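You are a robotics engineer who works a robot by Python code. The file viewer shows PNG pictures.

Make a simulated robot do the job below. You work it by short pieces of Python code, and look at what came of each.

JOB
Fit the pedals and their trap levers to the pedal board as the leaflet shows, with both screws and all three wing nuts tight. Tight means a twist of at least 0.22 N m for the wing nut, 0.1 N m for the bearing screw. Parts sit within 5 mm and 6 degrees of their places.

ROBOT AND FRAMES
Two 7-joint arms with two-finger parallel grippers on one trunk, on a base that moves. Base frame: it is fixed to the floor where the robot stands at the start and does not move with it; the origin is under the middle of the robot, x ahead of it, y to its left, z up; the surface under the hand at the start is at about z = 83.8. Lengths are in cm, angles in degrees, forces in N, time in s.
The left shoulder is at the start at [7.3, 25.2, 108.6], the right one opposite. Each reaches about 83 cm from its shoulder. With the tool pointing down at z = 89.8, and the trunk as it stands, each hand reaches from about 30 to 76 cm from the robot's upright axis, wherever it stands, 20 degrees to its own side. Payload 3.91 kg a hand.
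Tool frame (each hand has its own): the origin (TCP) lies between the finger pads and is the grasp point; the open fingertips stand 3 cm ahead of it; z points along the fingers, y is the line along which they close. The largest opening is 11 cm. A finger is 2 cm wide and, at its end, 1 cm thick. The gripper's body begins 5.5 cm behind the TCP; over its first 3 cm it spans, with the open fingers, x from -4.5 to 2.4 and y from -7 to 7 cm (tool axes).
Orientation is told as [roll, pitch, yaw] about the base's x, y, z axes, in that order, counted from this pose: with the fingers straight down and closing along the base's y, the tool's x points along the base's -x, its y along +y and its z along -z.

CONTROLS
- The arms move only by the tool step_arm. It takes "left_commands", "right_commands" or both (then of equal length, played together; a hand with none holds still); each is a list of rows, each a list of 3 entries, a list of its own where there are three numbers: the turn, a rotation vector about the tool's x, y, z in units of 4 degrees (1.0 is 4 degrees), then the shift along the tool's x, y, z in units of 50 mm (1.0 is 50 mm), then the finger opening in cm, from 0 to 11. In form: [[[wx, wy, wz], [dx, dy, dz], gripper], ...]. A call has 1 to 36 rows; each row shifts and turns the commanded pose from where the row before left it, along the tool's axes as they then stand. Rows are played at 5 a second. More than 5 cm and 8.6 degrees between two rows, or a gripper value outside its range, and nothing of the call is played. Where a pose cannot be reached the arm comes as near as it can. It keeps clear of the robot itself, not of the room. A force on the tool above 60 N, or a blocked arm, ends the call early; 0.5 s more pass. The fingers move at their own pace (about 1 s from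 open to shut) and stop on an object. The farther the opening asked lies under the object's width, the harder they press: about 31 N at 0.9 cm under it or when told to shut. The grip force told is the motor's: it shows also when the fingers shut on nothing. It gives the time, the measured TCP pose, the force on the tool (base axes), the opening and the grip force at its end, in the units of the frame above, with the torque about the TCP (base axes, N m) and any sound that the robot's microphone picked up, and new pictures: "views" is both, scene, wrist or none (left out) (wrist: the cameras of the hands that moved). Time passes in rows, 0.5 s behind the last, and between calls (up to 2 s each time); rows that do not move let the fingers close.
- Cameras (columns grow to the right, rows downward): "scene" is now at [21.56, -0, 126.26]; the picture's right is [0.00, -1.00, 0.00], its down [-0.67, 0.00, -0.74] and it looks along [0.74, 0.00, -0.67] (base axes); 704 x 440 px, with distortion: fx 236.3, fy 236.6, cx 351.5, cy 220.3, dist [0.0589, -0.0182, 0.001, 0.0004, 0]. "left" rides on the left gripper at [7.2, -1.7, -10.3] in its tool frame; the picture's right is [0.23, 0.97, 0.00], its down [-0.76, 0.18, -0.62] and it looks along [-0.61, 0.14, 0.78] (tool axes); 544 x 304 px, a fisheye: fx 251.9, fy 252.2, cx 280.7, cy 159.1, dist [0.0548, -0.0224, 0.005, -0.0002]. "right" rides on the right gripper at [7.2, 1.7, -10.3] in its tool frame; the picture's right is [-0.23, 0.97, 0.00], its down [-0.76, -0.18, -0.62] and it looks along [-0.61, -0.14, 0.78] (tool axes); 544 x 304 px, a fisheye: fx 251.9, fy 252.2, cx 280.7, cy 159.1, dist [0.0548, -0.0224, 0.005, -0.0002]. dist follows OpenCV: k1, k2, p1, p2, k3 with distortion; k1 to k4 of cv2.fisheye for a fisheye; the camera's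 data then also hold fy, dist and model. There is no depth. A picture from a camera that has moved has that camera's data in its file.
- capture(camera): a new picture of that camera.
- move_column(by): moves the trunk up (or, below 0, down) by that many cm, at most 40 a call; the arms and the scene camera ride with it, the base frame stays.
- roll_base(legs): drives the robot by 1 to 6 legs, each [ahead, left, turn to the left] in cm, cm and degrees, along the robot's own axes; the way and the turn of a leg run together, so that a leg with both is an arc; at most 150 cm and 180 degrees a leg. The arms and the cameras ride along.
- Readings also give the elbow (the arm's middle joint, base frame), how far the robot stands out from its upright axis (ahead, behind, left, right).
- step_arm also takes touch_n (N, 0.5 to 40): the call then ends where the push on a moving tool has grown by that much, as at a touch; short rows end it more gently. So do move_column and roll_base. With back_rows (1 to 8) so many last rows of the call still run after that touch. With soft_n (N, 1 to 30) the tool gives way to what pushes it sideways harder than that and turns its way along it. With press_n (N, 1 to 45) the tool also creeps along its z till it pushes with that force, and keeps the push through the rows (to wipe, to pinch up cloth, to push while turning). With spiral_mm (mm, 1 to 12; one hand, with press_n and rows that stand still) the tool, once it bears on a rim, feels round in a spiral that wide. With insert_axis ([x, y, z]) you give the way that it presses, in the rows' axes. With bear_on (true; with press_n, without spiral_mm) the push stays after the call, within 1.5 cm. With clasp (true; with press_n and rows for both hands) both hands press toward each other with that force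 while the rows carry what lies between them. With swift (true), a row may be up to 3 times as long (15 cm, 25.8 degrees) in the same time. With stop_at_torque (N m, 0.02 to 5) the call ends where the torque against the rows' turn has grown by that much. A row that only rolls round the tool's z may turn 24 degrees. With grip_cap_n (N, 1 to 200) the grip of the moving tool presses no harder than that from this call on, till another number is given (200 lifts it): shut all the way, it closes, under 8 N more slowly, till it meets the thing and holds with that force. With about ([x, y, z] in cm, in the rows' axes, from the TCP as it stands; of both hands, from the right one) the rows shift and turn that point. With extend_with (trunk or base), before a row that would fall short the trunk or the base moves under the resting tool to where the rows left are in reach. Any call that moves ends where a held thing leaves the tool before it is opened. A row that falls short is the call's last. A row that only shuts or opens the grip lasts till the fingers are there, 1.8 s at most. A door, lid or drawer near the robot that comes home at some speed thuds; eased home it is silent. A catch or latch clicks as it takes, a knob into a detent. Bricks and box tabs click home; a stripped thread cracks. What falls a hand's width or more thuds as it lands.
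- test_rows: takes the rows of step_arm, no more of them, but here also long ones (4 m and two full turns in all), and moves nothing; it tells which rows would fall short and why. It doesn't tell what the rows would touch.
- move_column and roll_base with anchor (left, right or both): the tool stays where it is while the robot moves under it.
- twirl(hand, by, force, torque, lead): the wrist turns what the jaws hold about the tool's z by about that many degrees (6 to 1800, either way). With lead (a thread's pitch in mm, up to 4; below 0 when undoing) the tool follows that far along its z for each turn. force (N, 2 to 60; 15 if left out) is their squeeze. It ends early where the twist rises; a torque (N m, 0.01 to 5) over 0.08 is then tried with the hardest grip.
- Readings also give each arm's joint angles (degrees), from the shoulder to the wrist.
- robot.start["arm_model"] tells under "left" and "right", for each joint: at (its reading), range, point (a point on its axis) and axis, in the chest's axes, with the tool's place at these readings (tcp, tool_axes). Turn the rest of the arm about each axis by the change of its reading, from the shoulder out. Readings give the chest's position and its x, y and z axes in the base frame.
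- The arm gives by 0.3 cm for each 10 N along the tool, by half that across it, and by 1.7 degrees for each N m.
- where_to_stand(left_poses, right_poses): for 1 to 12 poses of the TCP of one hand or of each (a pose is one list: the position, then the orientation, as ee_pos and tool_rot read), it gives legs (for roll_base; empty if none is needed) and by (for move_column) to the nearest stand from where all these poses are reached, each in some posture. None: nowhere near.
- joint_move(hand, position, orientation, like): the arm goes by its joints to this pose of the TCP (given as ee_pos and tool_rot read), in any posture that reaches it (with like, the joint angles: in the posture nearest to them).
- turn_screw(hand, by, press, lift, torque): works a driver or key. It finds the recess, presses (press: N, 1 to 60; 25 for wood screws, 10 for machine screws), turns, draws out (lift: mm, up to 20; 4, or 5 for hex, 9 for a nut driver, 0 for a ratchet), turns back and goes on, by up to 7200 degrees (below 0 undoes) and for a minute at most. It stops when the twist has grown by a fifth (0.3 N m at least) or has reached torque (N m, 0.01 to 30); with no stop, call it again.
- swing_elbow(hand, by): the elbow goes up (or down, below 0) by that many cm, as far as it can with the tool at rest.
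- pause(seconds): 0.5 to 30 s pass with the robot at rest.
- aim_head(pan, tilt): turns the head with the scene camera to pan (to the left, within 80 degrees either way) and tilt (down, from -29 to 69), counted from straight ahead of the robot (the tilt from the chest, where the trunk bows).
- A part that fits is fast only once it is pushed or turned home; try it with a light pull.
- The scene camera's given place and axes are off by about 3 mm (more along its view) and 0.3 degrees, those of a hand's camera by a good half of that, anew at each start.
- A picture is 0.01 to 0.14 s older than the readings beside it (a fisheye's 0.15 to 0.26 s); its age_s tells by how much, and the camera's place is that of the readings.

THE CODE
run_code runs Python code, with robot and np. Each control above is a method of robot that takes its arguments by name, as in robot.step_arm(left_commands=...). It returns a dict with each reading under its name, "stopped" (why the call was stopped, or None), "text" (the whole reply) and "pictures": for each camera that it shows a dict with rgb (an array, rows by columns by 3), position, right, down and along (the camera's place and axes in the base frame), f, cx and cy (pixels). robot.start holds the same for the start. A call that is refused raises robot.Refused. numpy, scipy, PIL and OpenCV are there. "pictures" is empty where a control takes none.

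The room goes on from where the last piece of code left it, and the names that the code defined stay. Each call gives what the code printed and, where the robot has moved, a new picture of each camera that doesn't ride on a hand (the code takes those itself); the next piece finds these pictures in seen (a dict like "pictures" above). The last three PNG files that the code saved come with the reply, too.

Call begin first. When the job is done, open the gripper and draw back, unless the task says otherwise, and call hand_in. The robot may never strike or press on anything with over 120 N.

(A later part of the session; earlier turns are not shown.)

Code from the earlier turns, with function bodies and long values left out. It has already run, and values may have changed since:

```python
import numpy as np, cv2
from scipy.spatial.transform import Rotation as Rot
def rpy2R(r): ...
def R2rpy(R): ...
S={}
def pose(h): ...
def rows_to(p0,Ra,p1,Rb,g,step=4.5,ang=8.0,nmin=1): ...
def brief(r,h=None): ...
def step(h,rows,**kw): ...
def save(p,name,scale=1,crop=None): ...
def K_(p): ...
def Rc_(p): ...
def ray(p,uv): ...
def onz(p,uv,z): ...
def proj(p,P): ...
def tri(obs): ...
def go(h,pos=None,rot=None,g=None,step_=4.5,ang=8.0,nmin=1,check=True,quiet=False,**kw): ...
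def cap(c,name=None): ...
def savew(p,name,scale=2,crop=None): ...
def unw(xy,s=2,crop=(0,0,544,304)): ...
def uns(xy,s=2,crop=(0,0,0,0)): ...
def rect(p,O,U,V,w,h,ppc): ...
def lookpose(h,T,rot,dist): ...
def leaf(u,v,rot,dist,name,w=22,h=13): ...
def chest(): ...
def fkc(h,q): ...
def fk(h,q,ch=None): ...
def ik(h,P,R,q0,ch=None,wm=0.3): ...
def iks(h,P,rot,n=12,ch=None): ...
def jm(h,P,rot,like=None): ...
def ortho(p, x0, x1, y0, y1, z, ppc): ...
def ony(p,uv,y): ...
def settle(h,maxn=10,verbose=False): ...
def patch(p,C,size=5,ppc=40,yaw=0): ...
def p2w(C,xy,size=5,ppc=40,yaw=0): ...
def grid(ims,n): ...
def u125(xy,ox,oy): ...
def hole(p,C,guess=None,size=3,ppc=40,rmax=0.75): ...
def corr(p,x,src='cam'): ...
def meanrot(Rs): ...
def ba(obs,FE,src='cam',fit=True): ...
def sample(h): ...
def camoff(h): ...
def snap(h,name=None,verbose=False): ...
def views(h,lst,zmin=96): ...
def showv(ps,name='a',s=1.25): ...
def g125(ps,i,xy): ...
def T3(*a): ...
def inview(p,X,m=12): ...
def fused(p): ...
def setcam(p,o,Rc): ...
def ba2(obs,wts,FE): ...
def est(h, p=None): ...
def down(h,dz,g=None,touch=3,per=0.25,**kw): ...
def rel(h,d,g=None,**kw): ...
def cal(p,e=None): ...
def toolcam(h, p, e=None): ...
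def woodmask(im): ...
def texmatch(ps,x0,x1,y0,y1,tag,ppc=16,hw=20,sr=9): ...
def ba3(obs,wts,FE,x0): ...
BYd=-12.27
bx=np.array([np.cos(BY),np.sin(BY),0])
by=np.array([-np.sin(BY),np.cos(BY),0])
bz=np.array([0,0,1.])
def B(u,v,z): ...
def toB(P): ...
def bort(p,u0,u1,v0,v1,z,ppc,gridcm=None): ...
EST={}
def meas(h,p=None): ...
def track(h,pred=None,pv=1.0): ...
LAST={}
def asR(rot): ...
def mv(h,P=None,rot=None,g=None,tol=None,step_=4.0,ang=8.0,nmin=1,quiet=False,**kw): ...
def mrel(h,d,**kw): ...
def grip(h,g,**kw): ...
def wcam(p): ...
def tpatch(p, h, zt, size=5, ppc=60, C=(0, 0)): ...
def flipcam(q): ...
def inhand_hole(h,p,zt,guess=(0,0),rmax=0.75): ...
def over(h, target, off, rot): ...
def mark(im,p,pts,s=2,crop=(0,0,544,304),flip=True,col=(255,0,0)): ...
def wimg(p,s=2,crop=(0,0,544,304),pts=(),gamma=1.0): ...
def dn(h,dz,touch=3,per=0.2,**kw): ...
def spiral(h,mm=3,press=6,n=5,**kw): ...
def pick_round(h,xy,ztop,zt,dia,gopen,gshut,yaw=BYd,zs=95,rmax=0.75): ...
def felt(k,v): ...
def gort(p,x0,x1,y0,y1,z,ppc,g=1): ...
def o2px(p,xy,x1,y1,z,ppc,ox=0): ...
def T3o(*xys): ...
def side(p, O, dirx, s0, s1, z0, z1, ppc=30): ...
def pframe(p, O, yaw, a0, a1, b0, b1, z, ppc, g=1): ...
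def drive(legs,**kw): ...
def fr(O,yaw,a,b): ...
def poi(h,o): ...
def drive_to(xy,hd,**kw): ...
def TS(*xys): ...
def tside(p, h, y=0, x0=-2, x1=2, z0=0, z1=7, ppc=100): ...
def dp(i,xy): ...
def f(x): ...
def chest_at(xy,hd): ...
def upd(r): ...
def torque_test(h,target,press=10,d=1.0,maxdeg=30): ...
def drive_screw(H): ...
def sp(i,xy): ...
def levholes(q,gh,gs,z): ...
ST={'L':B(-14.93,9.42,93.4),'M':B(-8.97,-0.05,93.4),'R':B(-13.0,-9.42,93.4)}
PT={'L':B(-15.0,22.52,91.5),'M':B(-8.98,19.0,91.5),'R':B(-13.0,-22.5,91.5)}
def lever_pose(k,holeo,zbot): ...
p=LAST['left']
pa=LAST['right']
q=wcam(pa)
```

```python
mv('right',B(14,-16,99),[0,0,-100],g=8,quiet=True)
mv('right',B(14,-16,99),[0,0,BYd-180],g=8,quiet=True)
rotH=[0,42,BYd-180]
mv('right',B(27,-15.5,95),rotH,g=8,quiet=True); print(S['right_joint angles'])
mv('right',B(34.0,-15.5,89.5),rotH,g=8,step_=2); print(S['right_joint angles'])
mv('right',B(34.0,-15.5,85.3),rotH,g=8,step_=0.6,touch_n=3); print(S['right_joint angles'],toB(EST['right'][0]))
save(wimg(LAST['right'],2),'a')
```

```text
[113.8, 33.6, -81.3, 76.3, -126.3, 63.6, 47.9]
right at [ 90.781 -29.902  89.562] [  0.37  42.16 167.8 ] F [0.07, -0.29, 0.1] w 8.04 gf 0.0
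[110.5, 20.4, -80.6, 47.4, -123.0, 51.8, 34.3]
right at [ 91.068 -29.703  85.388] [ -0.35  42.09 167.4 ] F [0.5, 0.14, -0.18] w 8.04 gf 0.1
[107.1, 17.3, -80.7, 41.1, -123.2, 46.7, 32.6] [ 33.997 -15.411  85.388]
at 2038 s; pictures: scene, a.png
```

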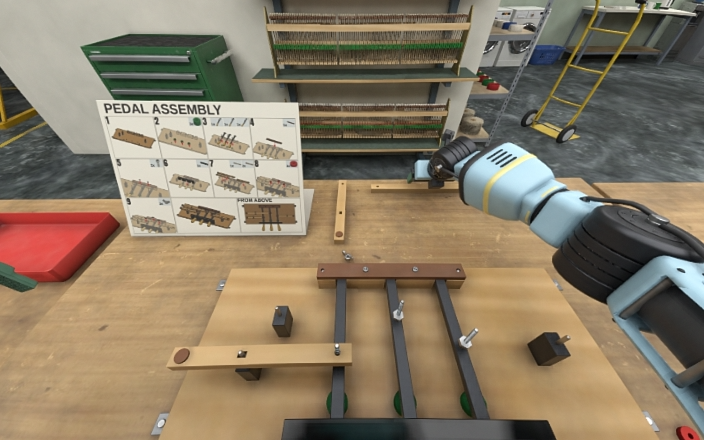

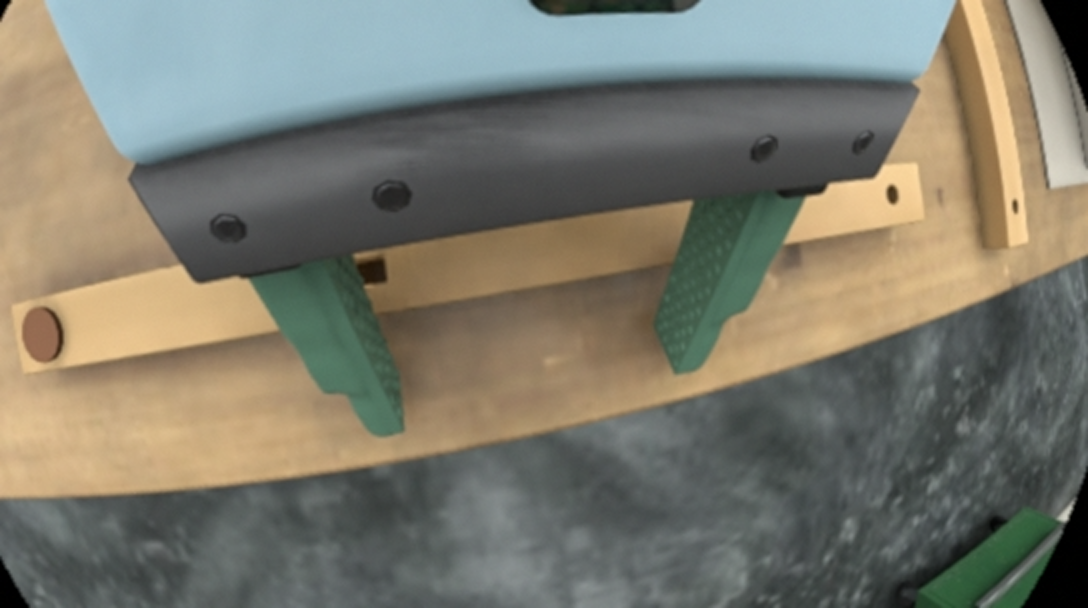

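```python
mrel('right',-4*bx,step_=0.4,touch_n=8); a=wimg(LAST['right'],1.25)
if not S['stopped']: mrel('right',-11.5*bx,step_=0.5,touch_n=8)
save(np.hstack([a,wimg(LAST['right'],1.25)]),'a')
```

```text
right at [ 87.335 -28.813  85.417] [ -0.34  41.76 167.49] F [0.3, 0.36, 0.04] w 8.04 gf 0.1
right at [ 76.116 -26.449  85.379] [ -0.34  41.69 167.52] F [-0.11, 0.14, 0.2] w 8.04 gf 0.0
at 2050 s; pictures: scene, a.png
```

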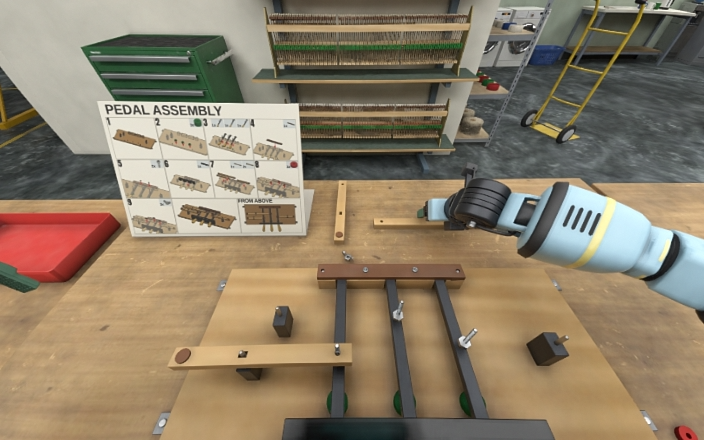

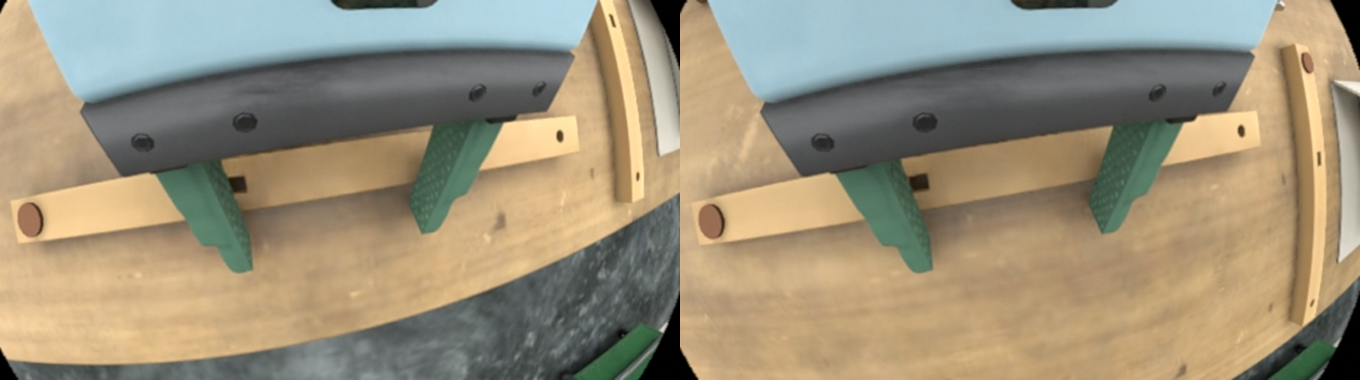

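```python
mrel('right',0.7*bx+0.3*bz,quiet=True); mrel('right',[0,0,12],step_=2,quiet=True)
mv('right',B(-2,-24,103),[0,0,-120],quiet=True)
mv('left',B(-10,42,102),[0,0,-30],quiet=True)
drive_to(B(-47.5,-27,0),BYd)
mv('left',B(16.5,-10,96),[0,-8,BYd],g=11,quiet=True); pa=LAST['left']; print(S['left_joint angles'])
save(bort(wcam(pa),12,23,-36,4,83.8,33,1),'a')
```

```text
None [8.56, -24.14, -12.2] [14.22, -25.4, 111.08] [51.96, 1.77, 101.98] [46.35, -64.59, 102.72] [0.6, 0.4, -0.4]
[114.7, 24.7, -73.3, 71.7, 75.2, -97.0, 44.4]
at 2075 s; pictures: scene, a.png
```

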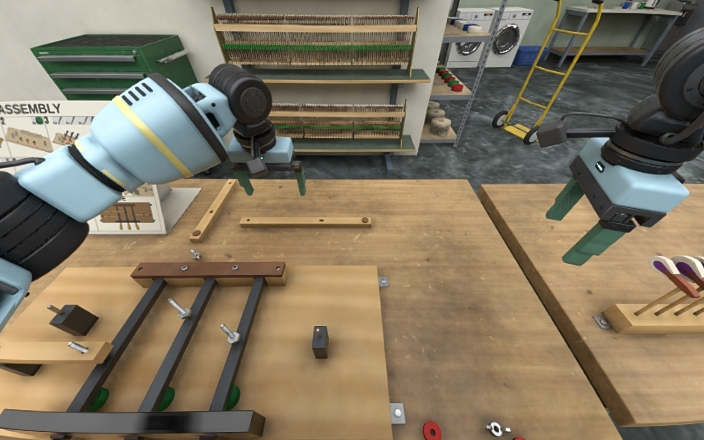

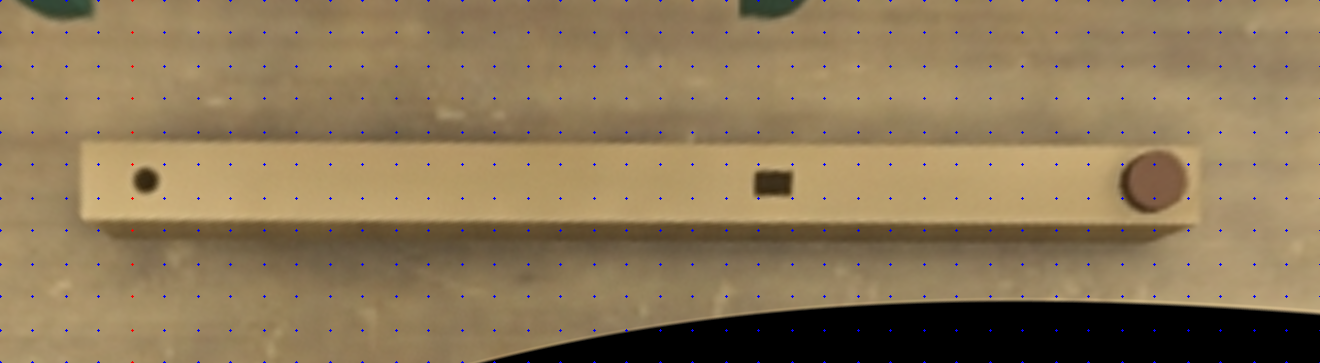

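```python
H,Sl,d,d2=levholes(wcam(pa),B(17.5,-0.42,0),B(17.43,-19.43,0),83.8); H=H[:2];Sl=Sl[:2]
e=(H-Sl)/np.linalg.norm(H-Sl); yaw=np.degrees(np.arctan2(e[1],e[0])); LL=np.linalg.norm(H-Sl); print(yaw,LL,d,d2)
G=Sl+5.7*e
mv('left',[*G,94],[0,0,yaw],g=4.6,quiet=True); print(S['left_joint angles'])
mv('left',[*G,85.3],[0,0,yaw],tol=0.07,step_=2)
uv,d,W=hole(wcam(LAST['left']),[*Sl,83.8],rmax=0.98); print(W,Sl,d)
assert np.linalg.norm(W[:2]-Sl)<0.3
grip('left',0); ZG=EST['left'][0].copy(); print(ZG,R2rpy(EST['left'][1]))
mrel('left',[0,0,3],step_=1)
save(tpatch(LAST['left'],'left',ZG[2]-83.8,10,70,C=(2.5,0)),'b')
```

```text
77.4677284130812 18.99919881077797 0.7553387360417891 1.038433748318032
[113.5, 15.3, -70.5, 59.2, 75.4, -101.9, 130.7]
left at [ 75.301 -24.543  85.214] [ 0.48  0.04 77.22] F [-0.07, -0.13, 0.16] w 4.58 gf 0.0
[ 74.066 -30.127  83.8  ] [ 74.035 -30.11 ] 1.0481324961629355
grip 2.32 30.7 [-0.2, 0.17, -0.31] None
[ 75.315 -24.543  85.172] [ 0.475  0.049 77.221]
left at [ 75.339 -24.512  88.167] [ 0.5   0.02 77.22] F [0.05, 0.04, -1.07] w 2.32 gf 31.1
at 2095 s; pictures: scene, b.png
```

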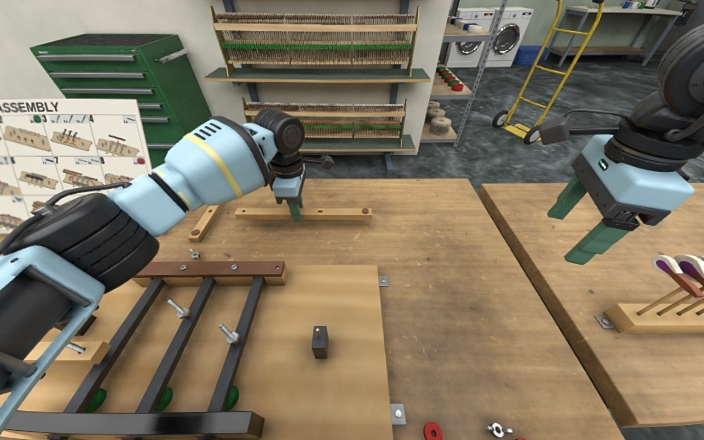

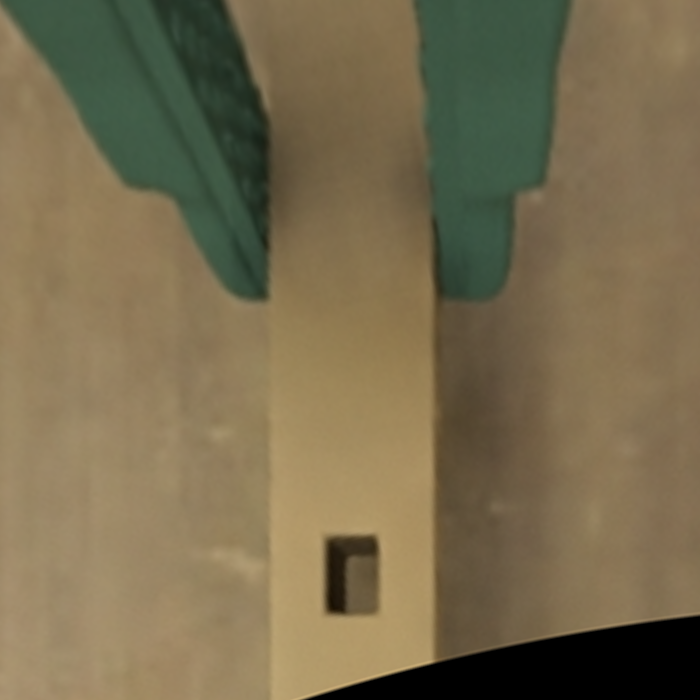

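```python
ho=np.array([-13.29,0,ZG[2]-82])
mv('left',B(12,-14,100),[0,0,77.3],step_=3,quiet=True)
mv('left',B(10,-14,100),[0,0,-12],quiet=True); mv('left',B(8,-14,100),[0,0,-102],quiet=True)
drive([[-8.5,0,0]]); drive_to(B(-56,-2,0),BYd)
P,rot=lever_pose('M',ho,96.5); mv('left',P,rot,step_=3,quiet=True)
P,rot=lever_pose('M',ho,94.1); mv('left',P,rot,tol=0.07,step_=1); print(rot,S['left_joint angles'])
mv('right',B(-13,-18,101),[0,-10,10],g=9,quiet=True)
mv('right',B(-10,-6,100.5),[0,-18,45],g=9)
pr=LAST['right']; track('left',EST['left'][:2],0.04**2); q=wcam(pr)
zt=EST['left'][0][2]-ZG[2]+83.8; print('hole by hand',toB(poi('left',ho)),toB(ST['M']))
save(wimg(pr,2.5),'a')
save(np.hstack([pframe(q,ST['M'],BYd,-2,2,-2.5,2.5,z,100,0.5) for z in(zt,93.4)]),'b')
```

```text
None [0.81, -22.27, -12.1] [6.19, -23.56, 110.47] [57.95, -21.1, 99.93] [38.47, -62.72, 102.8] [0.2, 0.5, -0.3]
None [6.26, 2.77, -12.6] [11.74, 1.38, 110.55] [63.36, 3.37, 99.91] [43.63, -38.1, 102.71] [-0.6, 0.0, -0.1]
left at [55.092  7.417 97.312] [   0.11    0.21 -102.7 ] F [-0.01, 0.09, -1.35] w 2.32 gf 30.8
[0, 0, np.float64(-102.23992347808384)] [121.7, 37.9, -80.0, 111.4, 95.1, -99.9, -16.1]
right at [ 50.147 -11.001 100.412] [ -0.09 -18.11  45.1 ] F [-0.02, 0.13, 0.06] w 8.99 gf 0.1
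hole by hand [-9.174 -0.075 94.111] [-8.97 -0.05 93.4 ]
at 2138 s; pictures: scene, a.png, b.png
```

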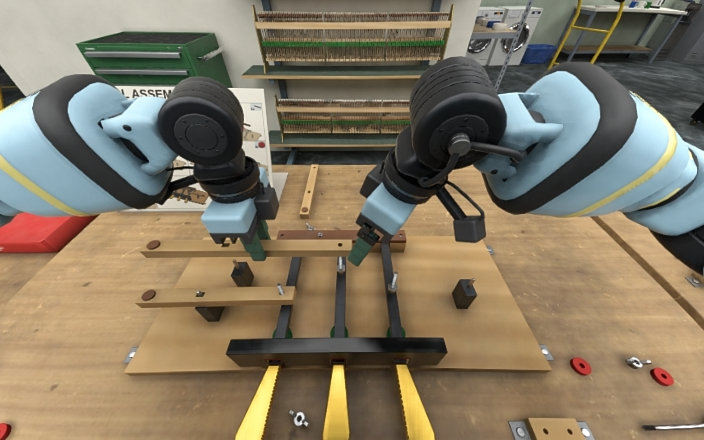

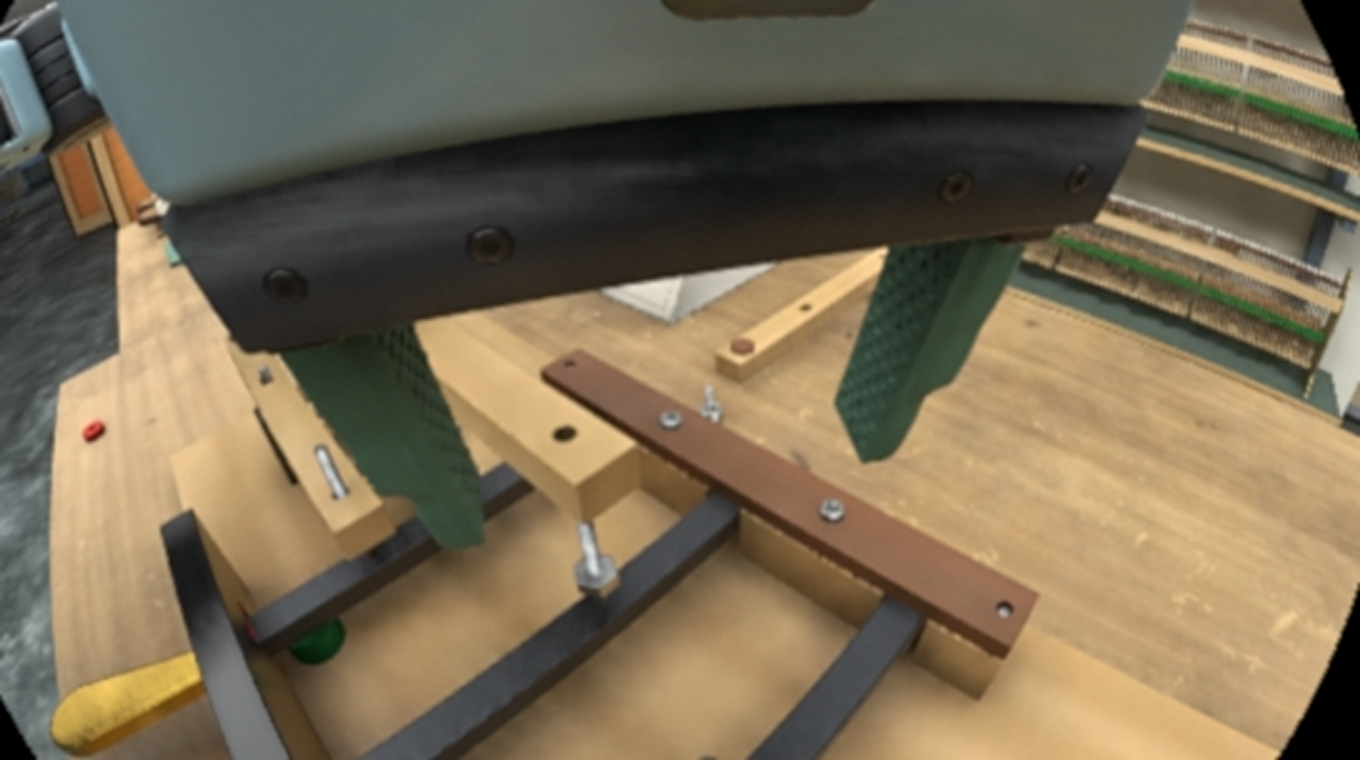

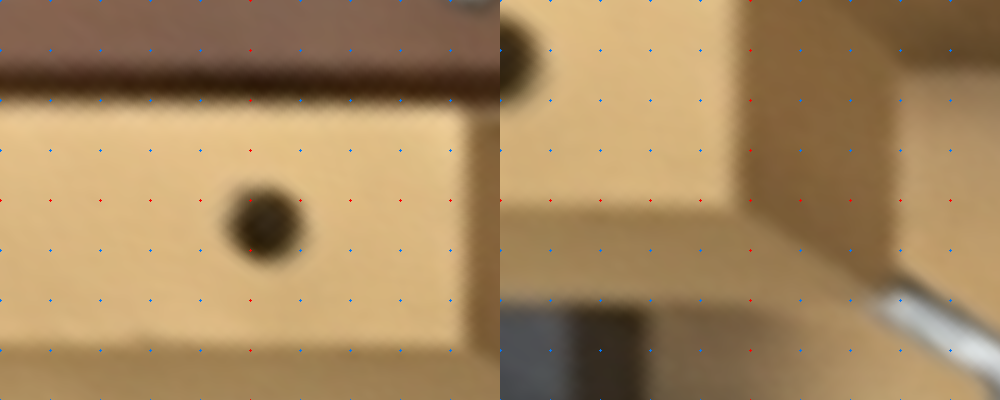

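```python
rot=[0,0,-102.24]
tgt=np.array([ST['M'][0],ST['M'][1],94.1])+0.03*by
mv('left',over('left',tgt,ho,rot),rot,tol=0.04)
print(toB(poi('left',ho)),toB(poi('left',np.array(ho)+[19,0,0])))
p=snap('right'); q=wcam(p); zt=EST['left'][0][2]-ZG[2]+83.8
a=pframe(q,ST['M'],BYd,-2,2,-2.5,2.5,zt,100,0.5)
save(a,'a.png'); save(wimg(p,2,pts=[ST['M']]),'b.png'); save(wimg(LAST['left'],2,pts=[PT['M']]),'c.png')
```

```text
left at [55.105  7.457 97.263] [   0.05    0.17 -102.17] F [0.26, -0.11, -1.11] w 2.32 gf 30.7
[-9.016 -0.022 94.052] [-9.049 18.978 94.108]
at 2147 s; pictures: scene, a.png.png, b.png.png, c.png.png
```

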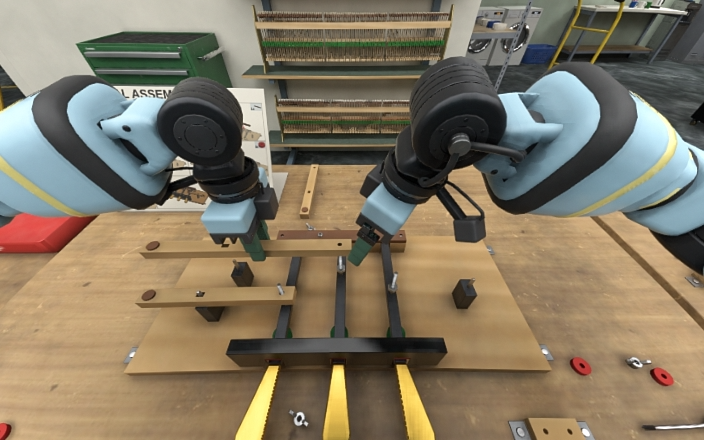

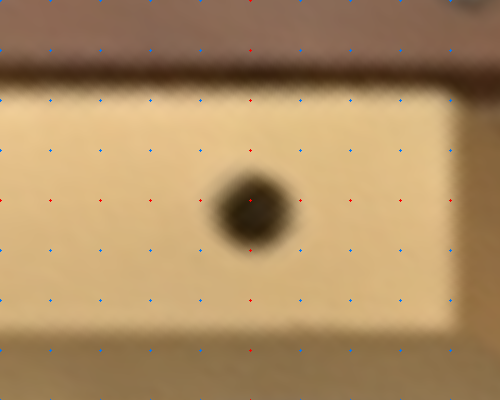

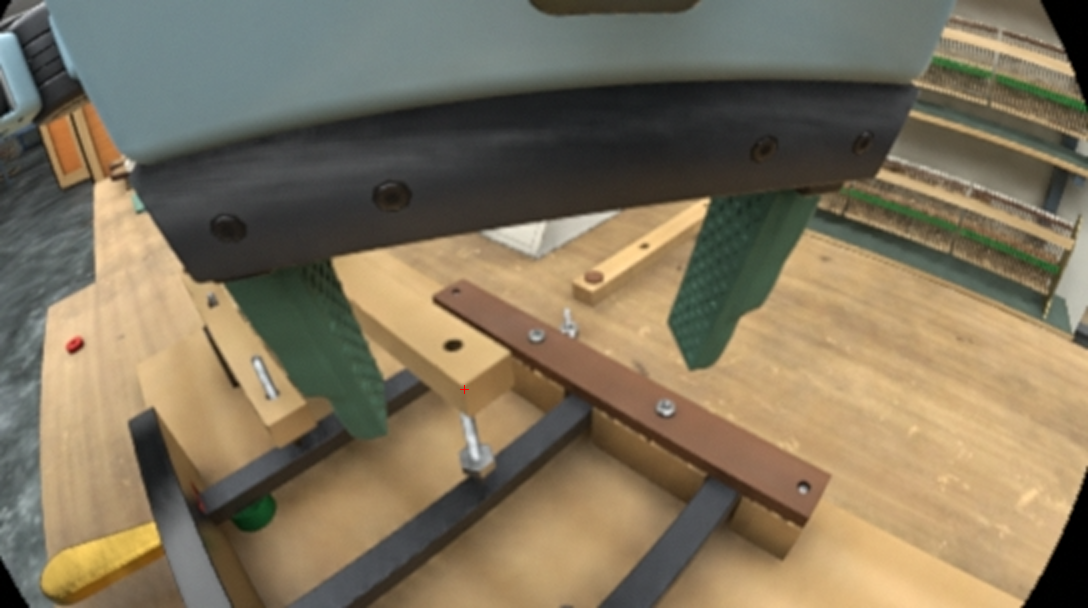

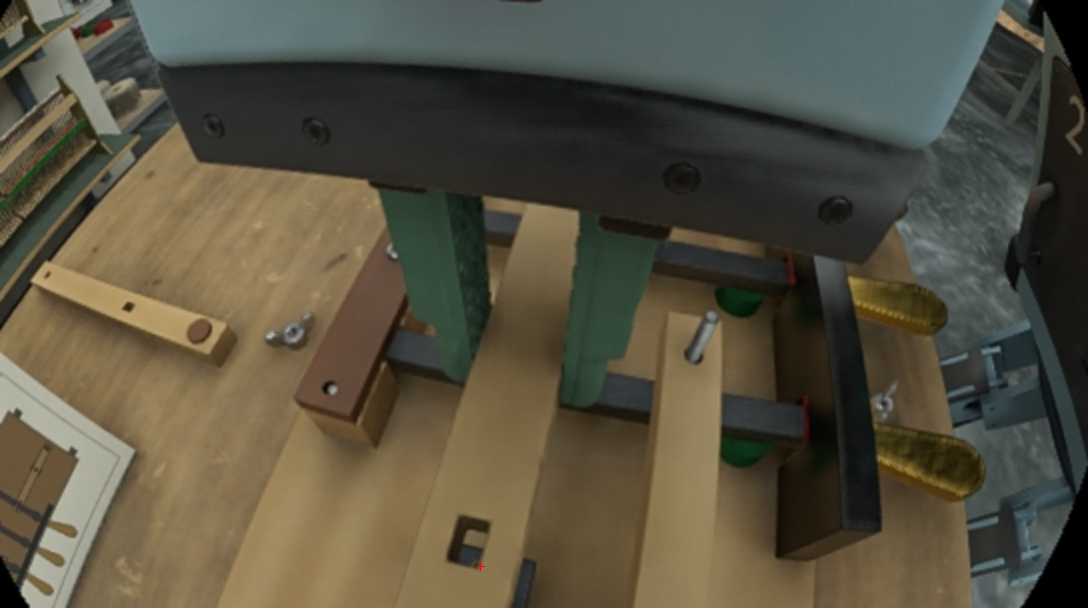

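```python
mrel('left',0.08*bx+0.02*by,tol=0.04)
print(toB(poi('left',ho)),toB(poi('left',np.array(ho)+[19,0,0])))
dn('left',2.0,touch=2.2,per=0.1)
print(toB(poi('left',ho)),toB(poi('left',np.array(ho)+[19,0,0])))
p=snap('right'); q=wcam(p); zt=EST['left'][0][2]-ZG[2]+83.8
a=pframe(q,ST['M'],BYd,-2,2,-2.5,2.5,zt,100,0.5)
save(a,'a.png'); save(wimg(p,2,pts=[ST['M']]),'b.png'); save(wimg(LAST['left'],2,pts=[PT['M']]),'c.png')
```

```text
left at [55.213  7.452 97.281] [   0.04    0.14 -102.14] F [-0.4, -0.08, -1.13] w 2.32 gf 30.8
[-8.902 -0.006 94.076] [-8.946 18.994 94.124]
left at [55.336  7.413 96.369] [  -0.2    -0.31 -102.19] F [0.18, 0.31, 0.88] M [-0.2, 0.05, -0.01] w 2.32 TOUCH
[-8.801 -0.043 93.269] [-8.826 18.956 93.167]
at 2154 s; pictures: scene, a.png.png, b.png.png, c.png.png
```

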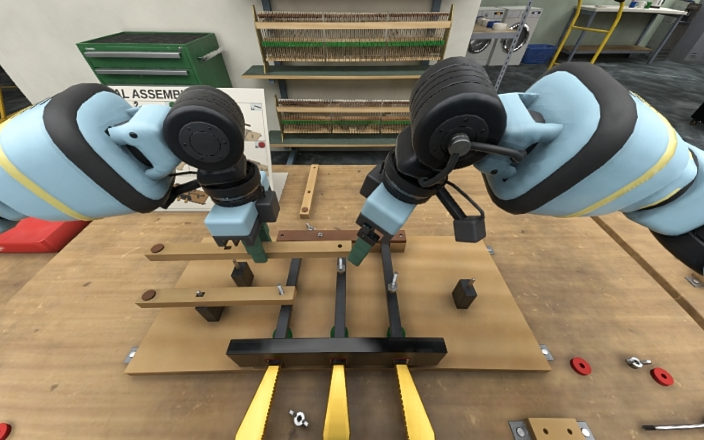

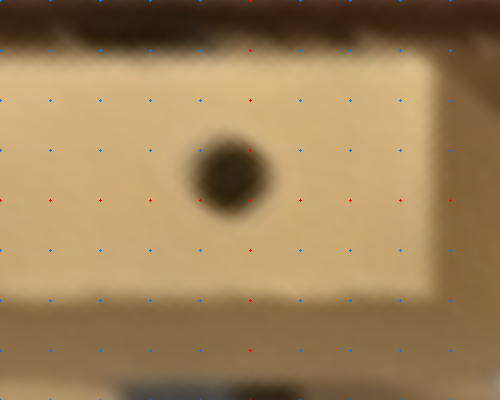

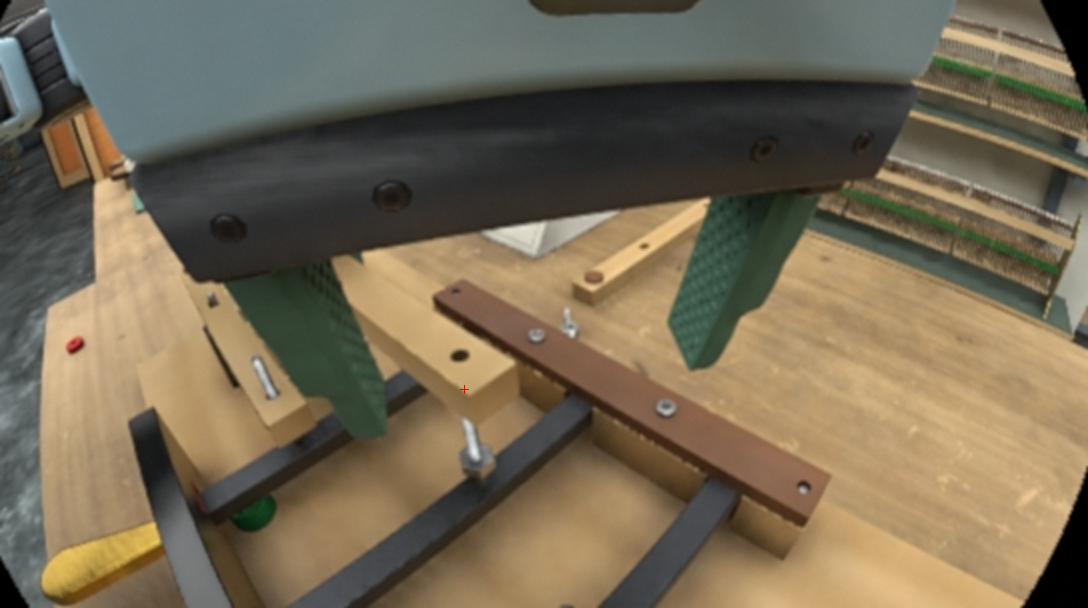

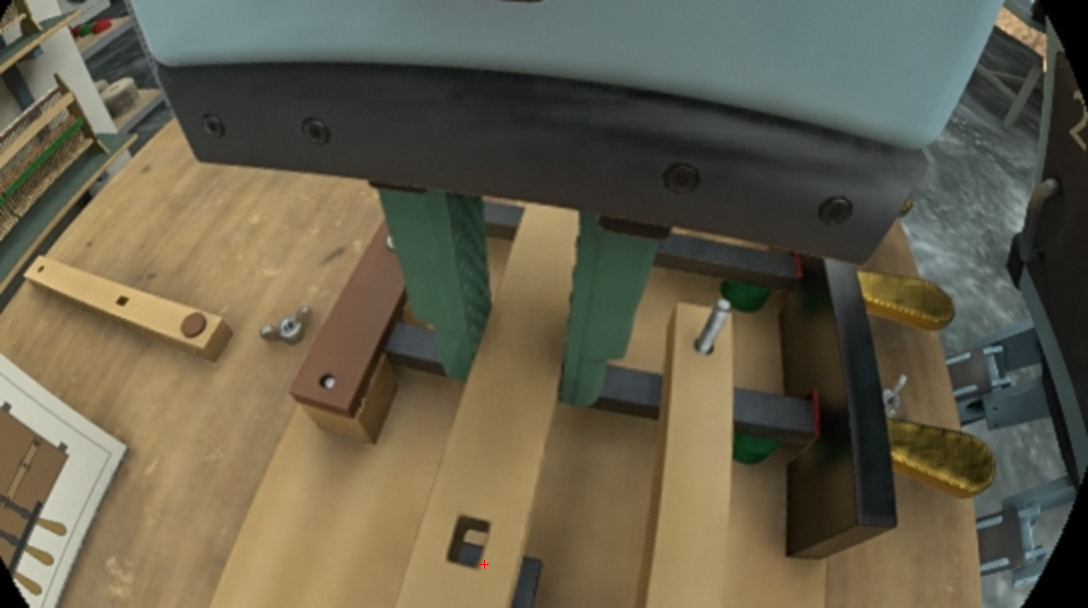

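```python
rot=[0,0,-102.24]
tgt=np.array([ST['M'][0],ST['M'][1],93.65])+0.0*by
mv('left',over('left',tgt,ho,rot),rot,tol=0.04)
print(toB(poi('left',ho)),toB(poi('left',np.array(ho)+[19,0,0])))
p=snap('right'); q=wcam(p); zt=poi('left',ho)[2]+1.8
a=pframe(q,ST['M'],BYd,-2,2,-2.5,2.5,zt,100,0.5)
save(a,'a.png')
```

```text
left at [55.211  7.444 96.859] [  -0.21   -0.1  -102.29] F [0.1, 0.13, -1.46] w 2.32 gf 31.3
[-8.951 -0.027 93.71 ] [-8.945 18.973 93.678]
at 2164 s; pictures: scene, a.png.png
```

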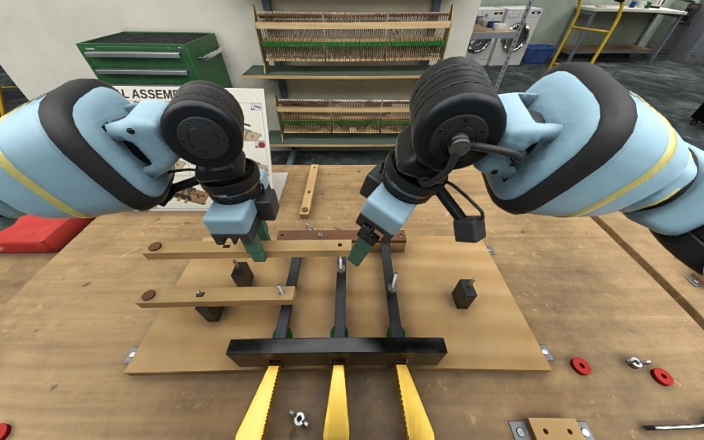

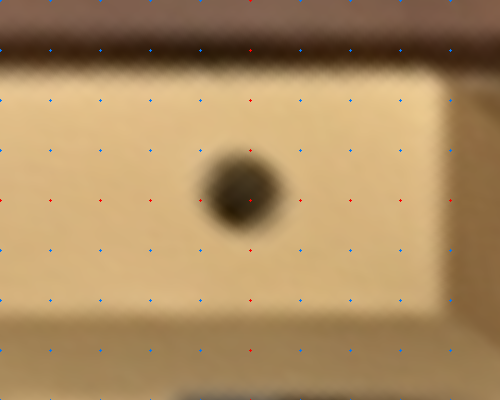

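```python
mrel('left',-0.05*bx,quiet=True)
print(toB(poi('left',ho)),toB(poi('left',np.array(ho)+[19,0,0])))
dn('left',1.5,touch=2.5,per=0.1)
print(toB(poi('left',ho)),toB(poi('left',np.array(ho)+[19,0,0])))
p=snap('right'); q=wcam(p); zt=poi('left',ho)[2]+1.8
a=pframe(q,ST['M'],BYd,-2,2,-2.5,2.5,zt,100,0.5)
save(a,'a.png'); save(wimg(p,2,pts=[ST['M']]),'b.png'); save(wimg(LAST['left'],2,pts=[PT['M']]),'c.png')
```

```text
[-9.007  0.017 93.719] [-8.997 19.017 93.682]
left at [55.117  7.531 95.375] [  -0.19   -0.13 -102.27] F [0.03, -0.14, -0.93] M [-0.03, 0.0, -0.01] w 2.32 free
[-9.057  0.035 92.232] [-9.056 19.035 92.191]
at 2171 s; pictures: scene, a.png.png, b.png.png, c.png.png
```

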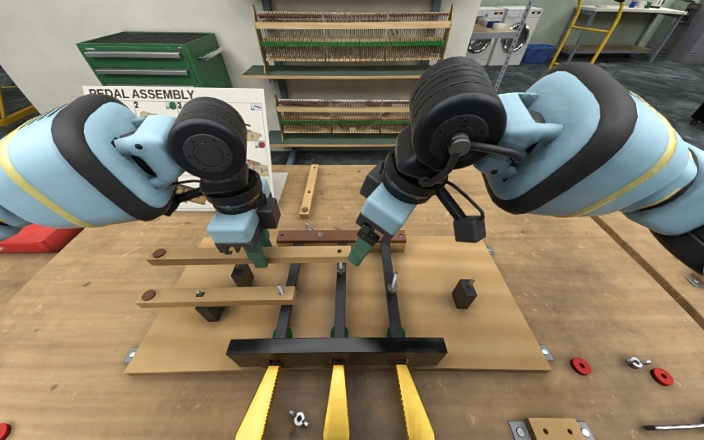

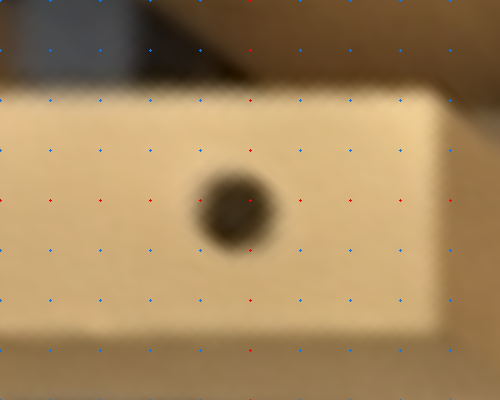

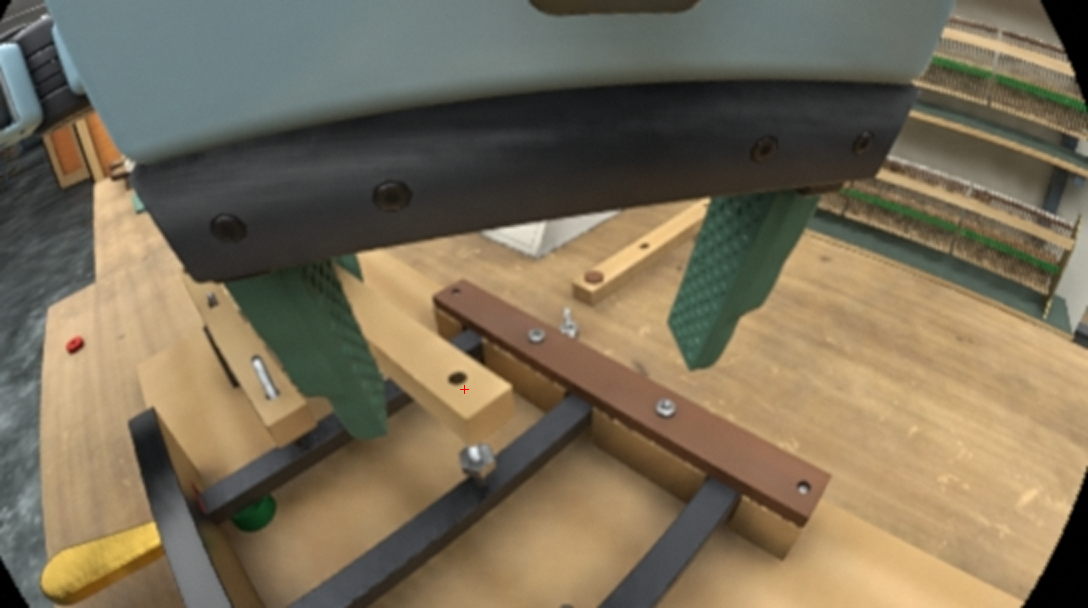

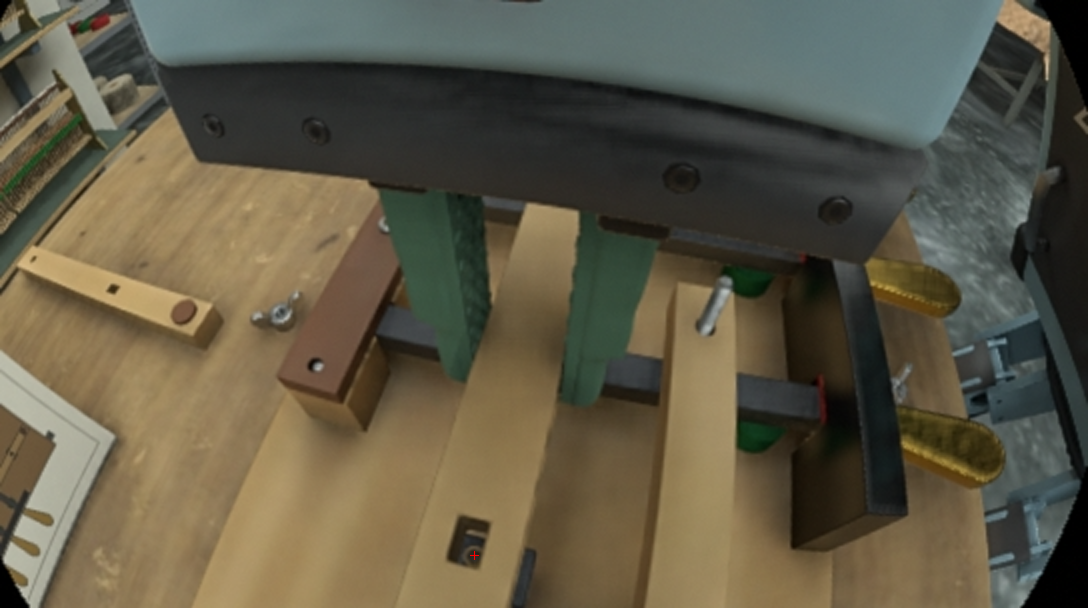

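```python
mrel('left',0.05*bx-0.03*by,quiet=True)
dn('left',3.6,touch=3.5,per=0.15)
print(toB(poi('left',ho)),toB(poi('left',np.array(ho)+[19,0,0])))
p=snap('right')
save(wimg(p,2,pts=[ST['M']]),'b.png'); save(wimg(LAST['left'],2,pts=[PT['M']]),'c.png')
```

```text
left at [55.292  7.524 92.135] [  -0.2    -0.01 -102.29] F [-0.39, -0.51, 0.08] M [0.04, 0.0, -0.03] w 2.32 TOUCH
[-8.89   0.072 88.967] [-8.883 19.072 88.962]
at 2181 s; pictures: scene, b.png.png, c.png.png
```

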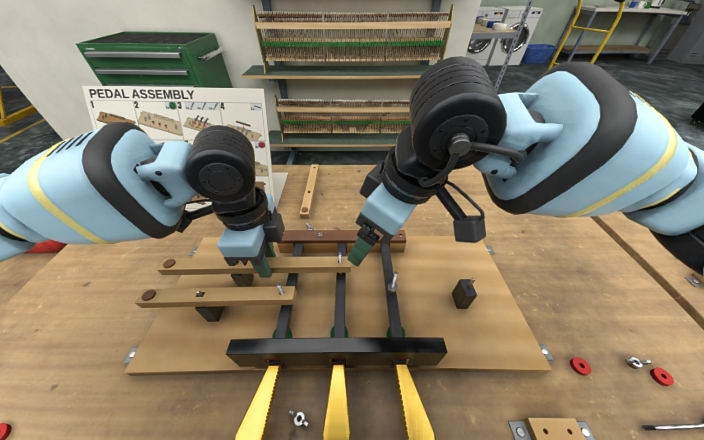

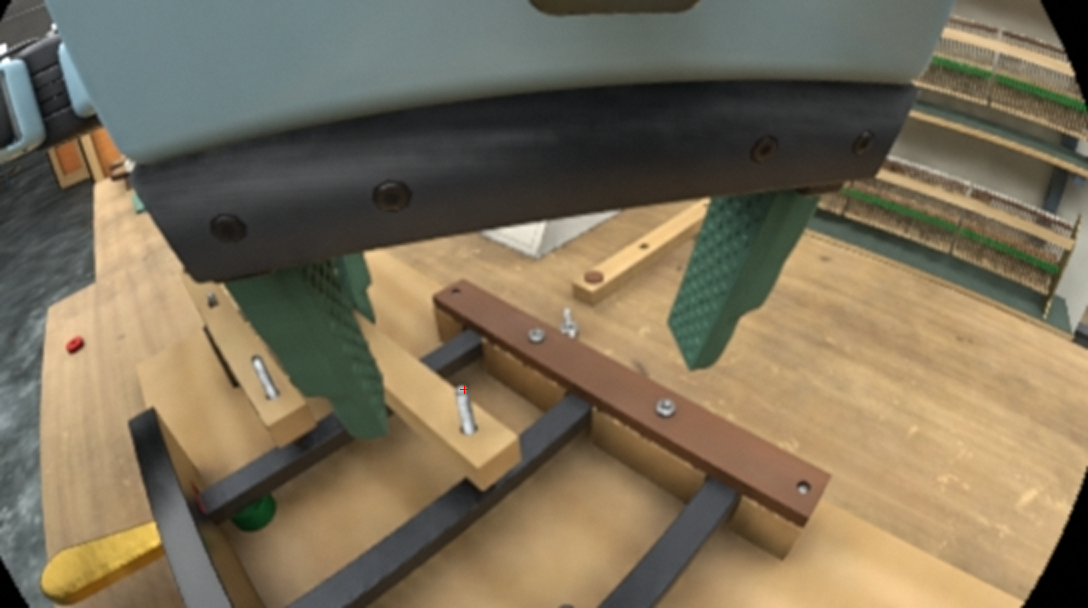

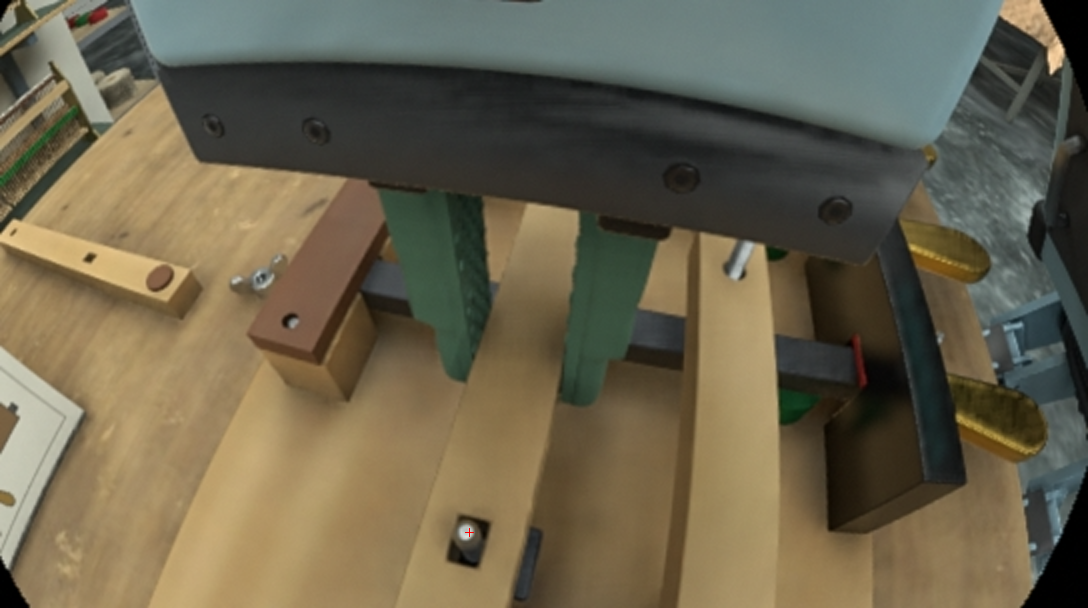

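```python
dn('left',0.5,touch=5,per=0.1)
print(toB(poi('left',ho)),toB(poi('left',np.array(ho)+[19,0,0])))
grip('left',4.0)
mrel('left',[0,0,8],step_=2)
p=snap('right')
save(wimg(p,2,pts=[ST['M']]),'b.png'); save(wimg(LAST['left'],2,pts=[PT['M']]),'c.png')
```

```text
left at [55.133  7.446 92.167] [  -0.11    0.37 -102.28] F [-0.45, -0.23, -0.11] M [0.07, 0.0, 0.0] w 2.32 TOUCH
[-9.022 -0.016 88.909] [-9.018 18.984 89.033]
grip 4.02 0.1 [-0.25, -0.28, -0.11] None
left at [ 55.287   7.622 100.129] [  -0.1     0.37 -102.22] F [-0.2, -0.18, -0.17] w 4.02 gf 0.1
at 2190 s; pictures: scene, b.png.png, c.png.png
```

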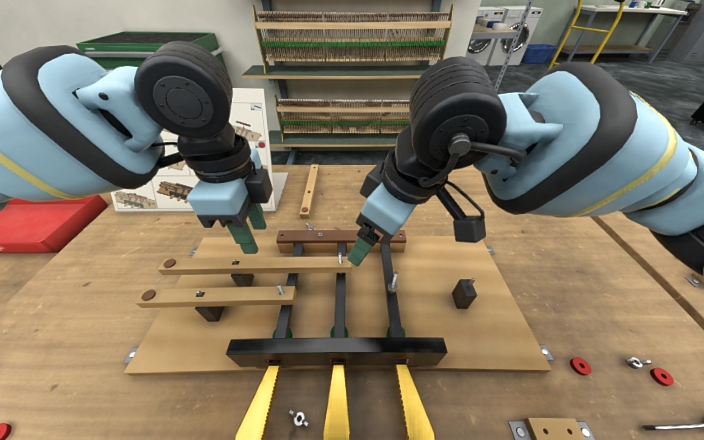

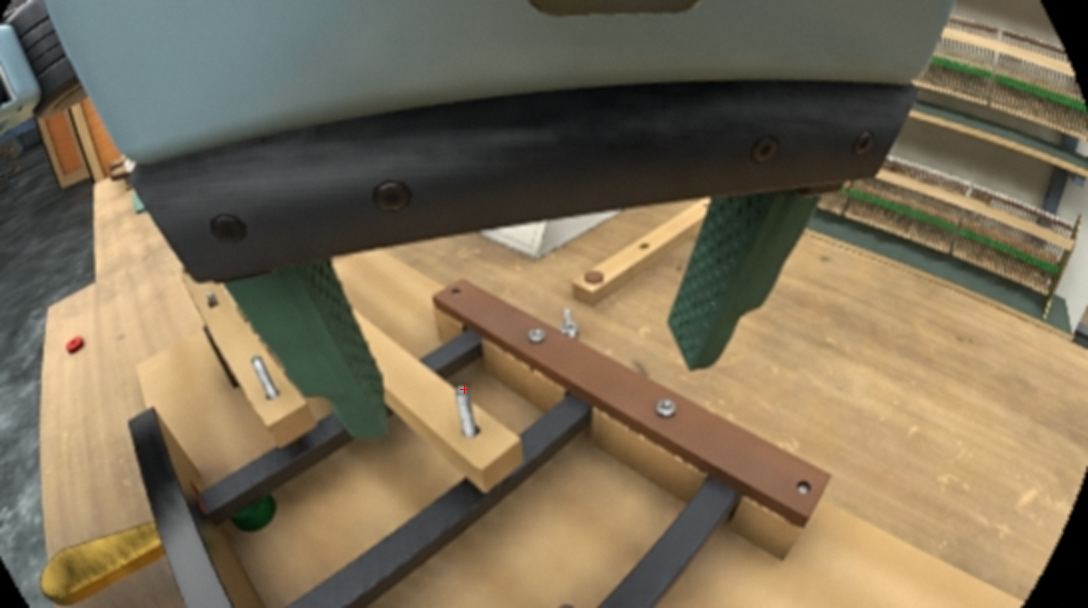

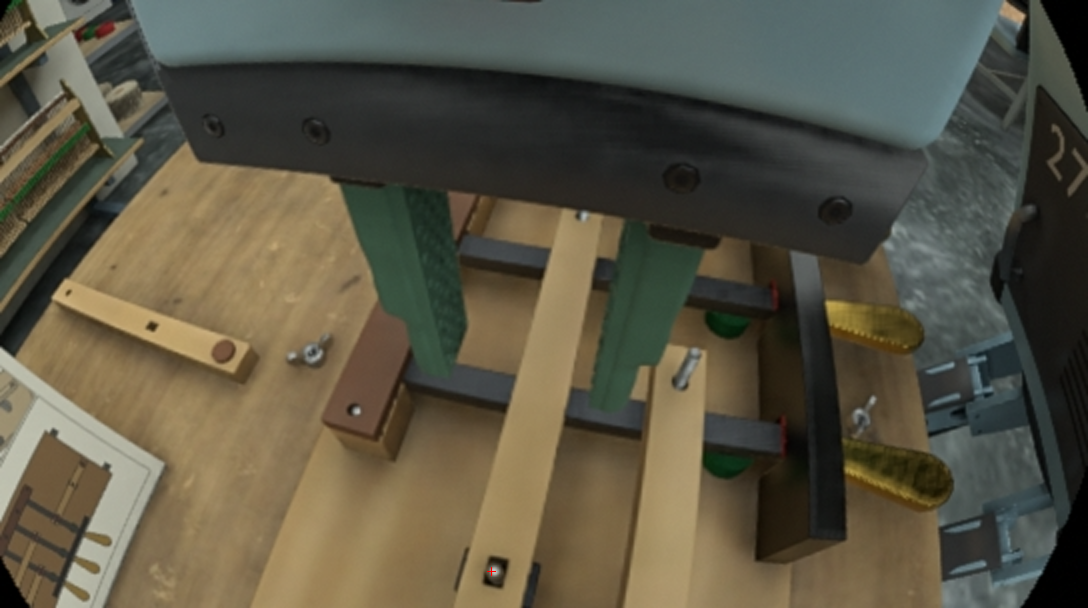

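```python
def leanR(yaw,dirv,ang):
    # tool at yaw, its body leaning toward dirv by ang
    ax=np.cross([0,0,1],dirv); ax=ax/np.linalg.norm(ax)
    return Rot.from_rotvec(np.radians(ang)*ax).as_matrix()@rpy2R([0,0,yaw])
for ang in [15,20,25]:
    R=leanR(BYd-180,-bx,ang); print(ang,R2rpy(R), R[:,2])
```

```text
15 [ -0.    15.   167.73] [ 0.253 -0.055 -0.966]
20 [ -0.    20.   167.73] [ 0.334 -0.073 -0.94 ]
25 [ -0.    25.   167.73] [ 0.413 -0.09  -0.906]
at 2190 s; pictures: none, as the robot has not moved
```

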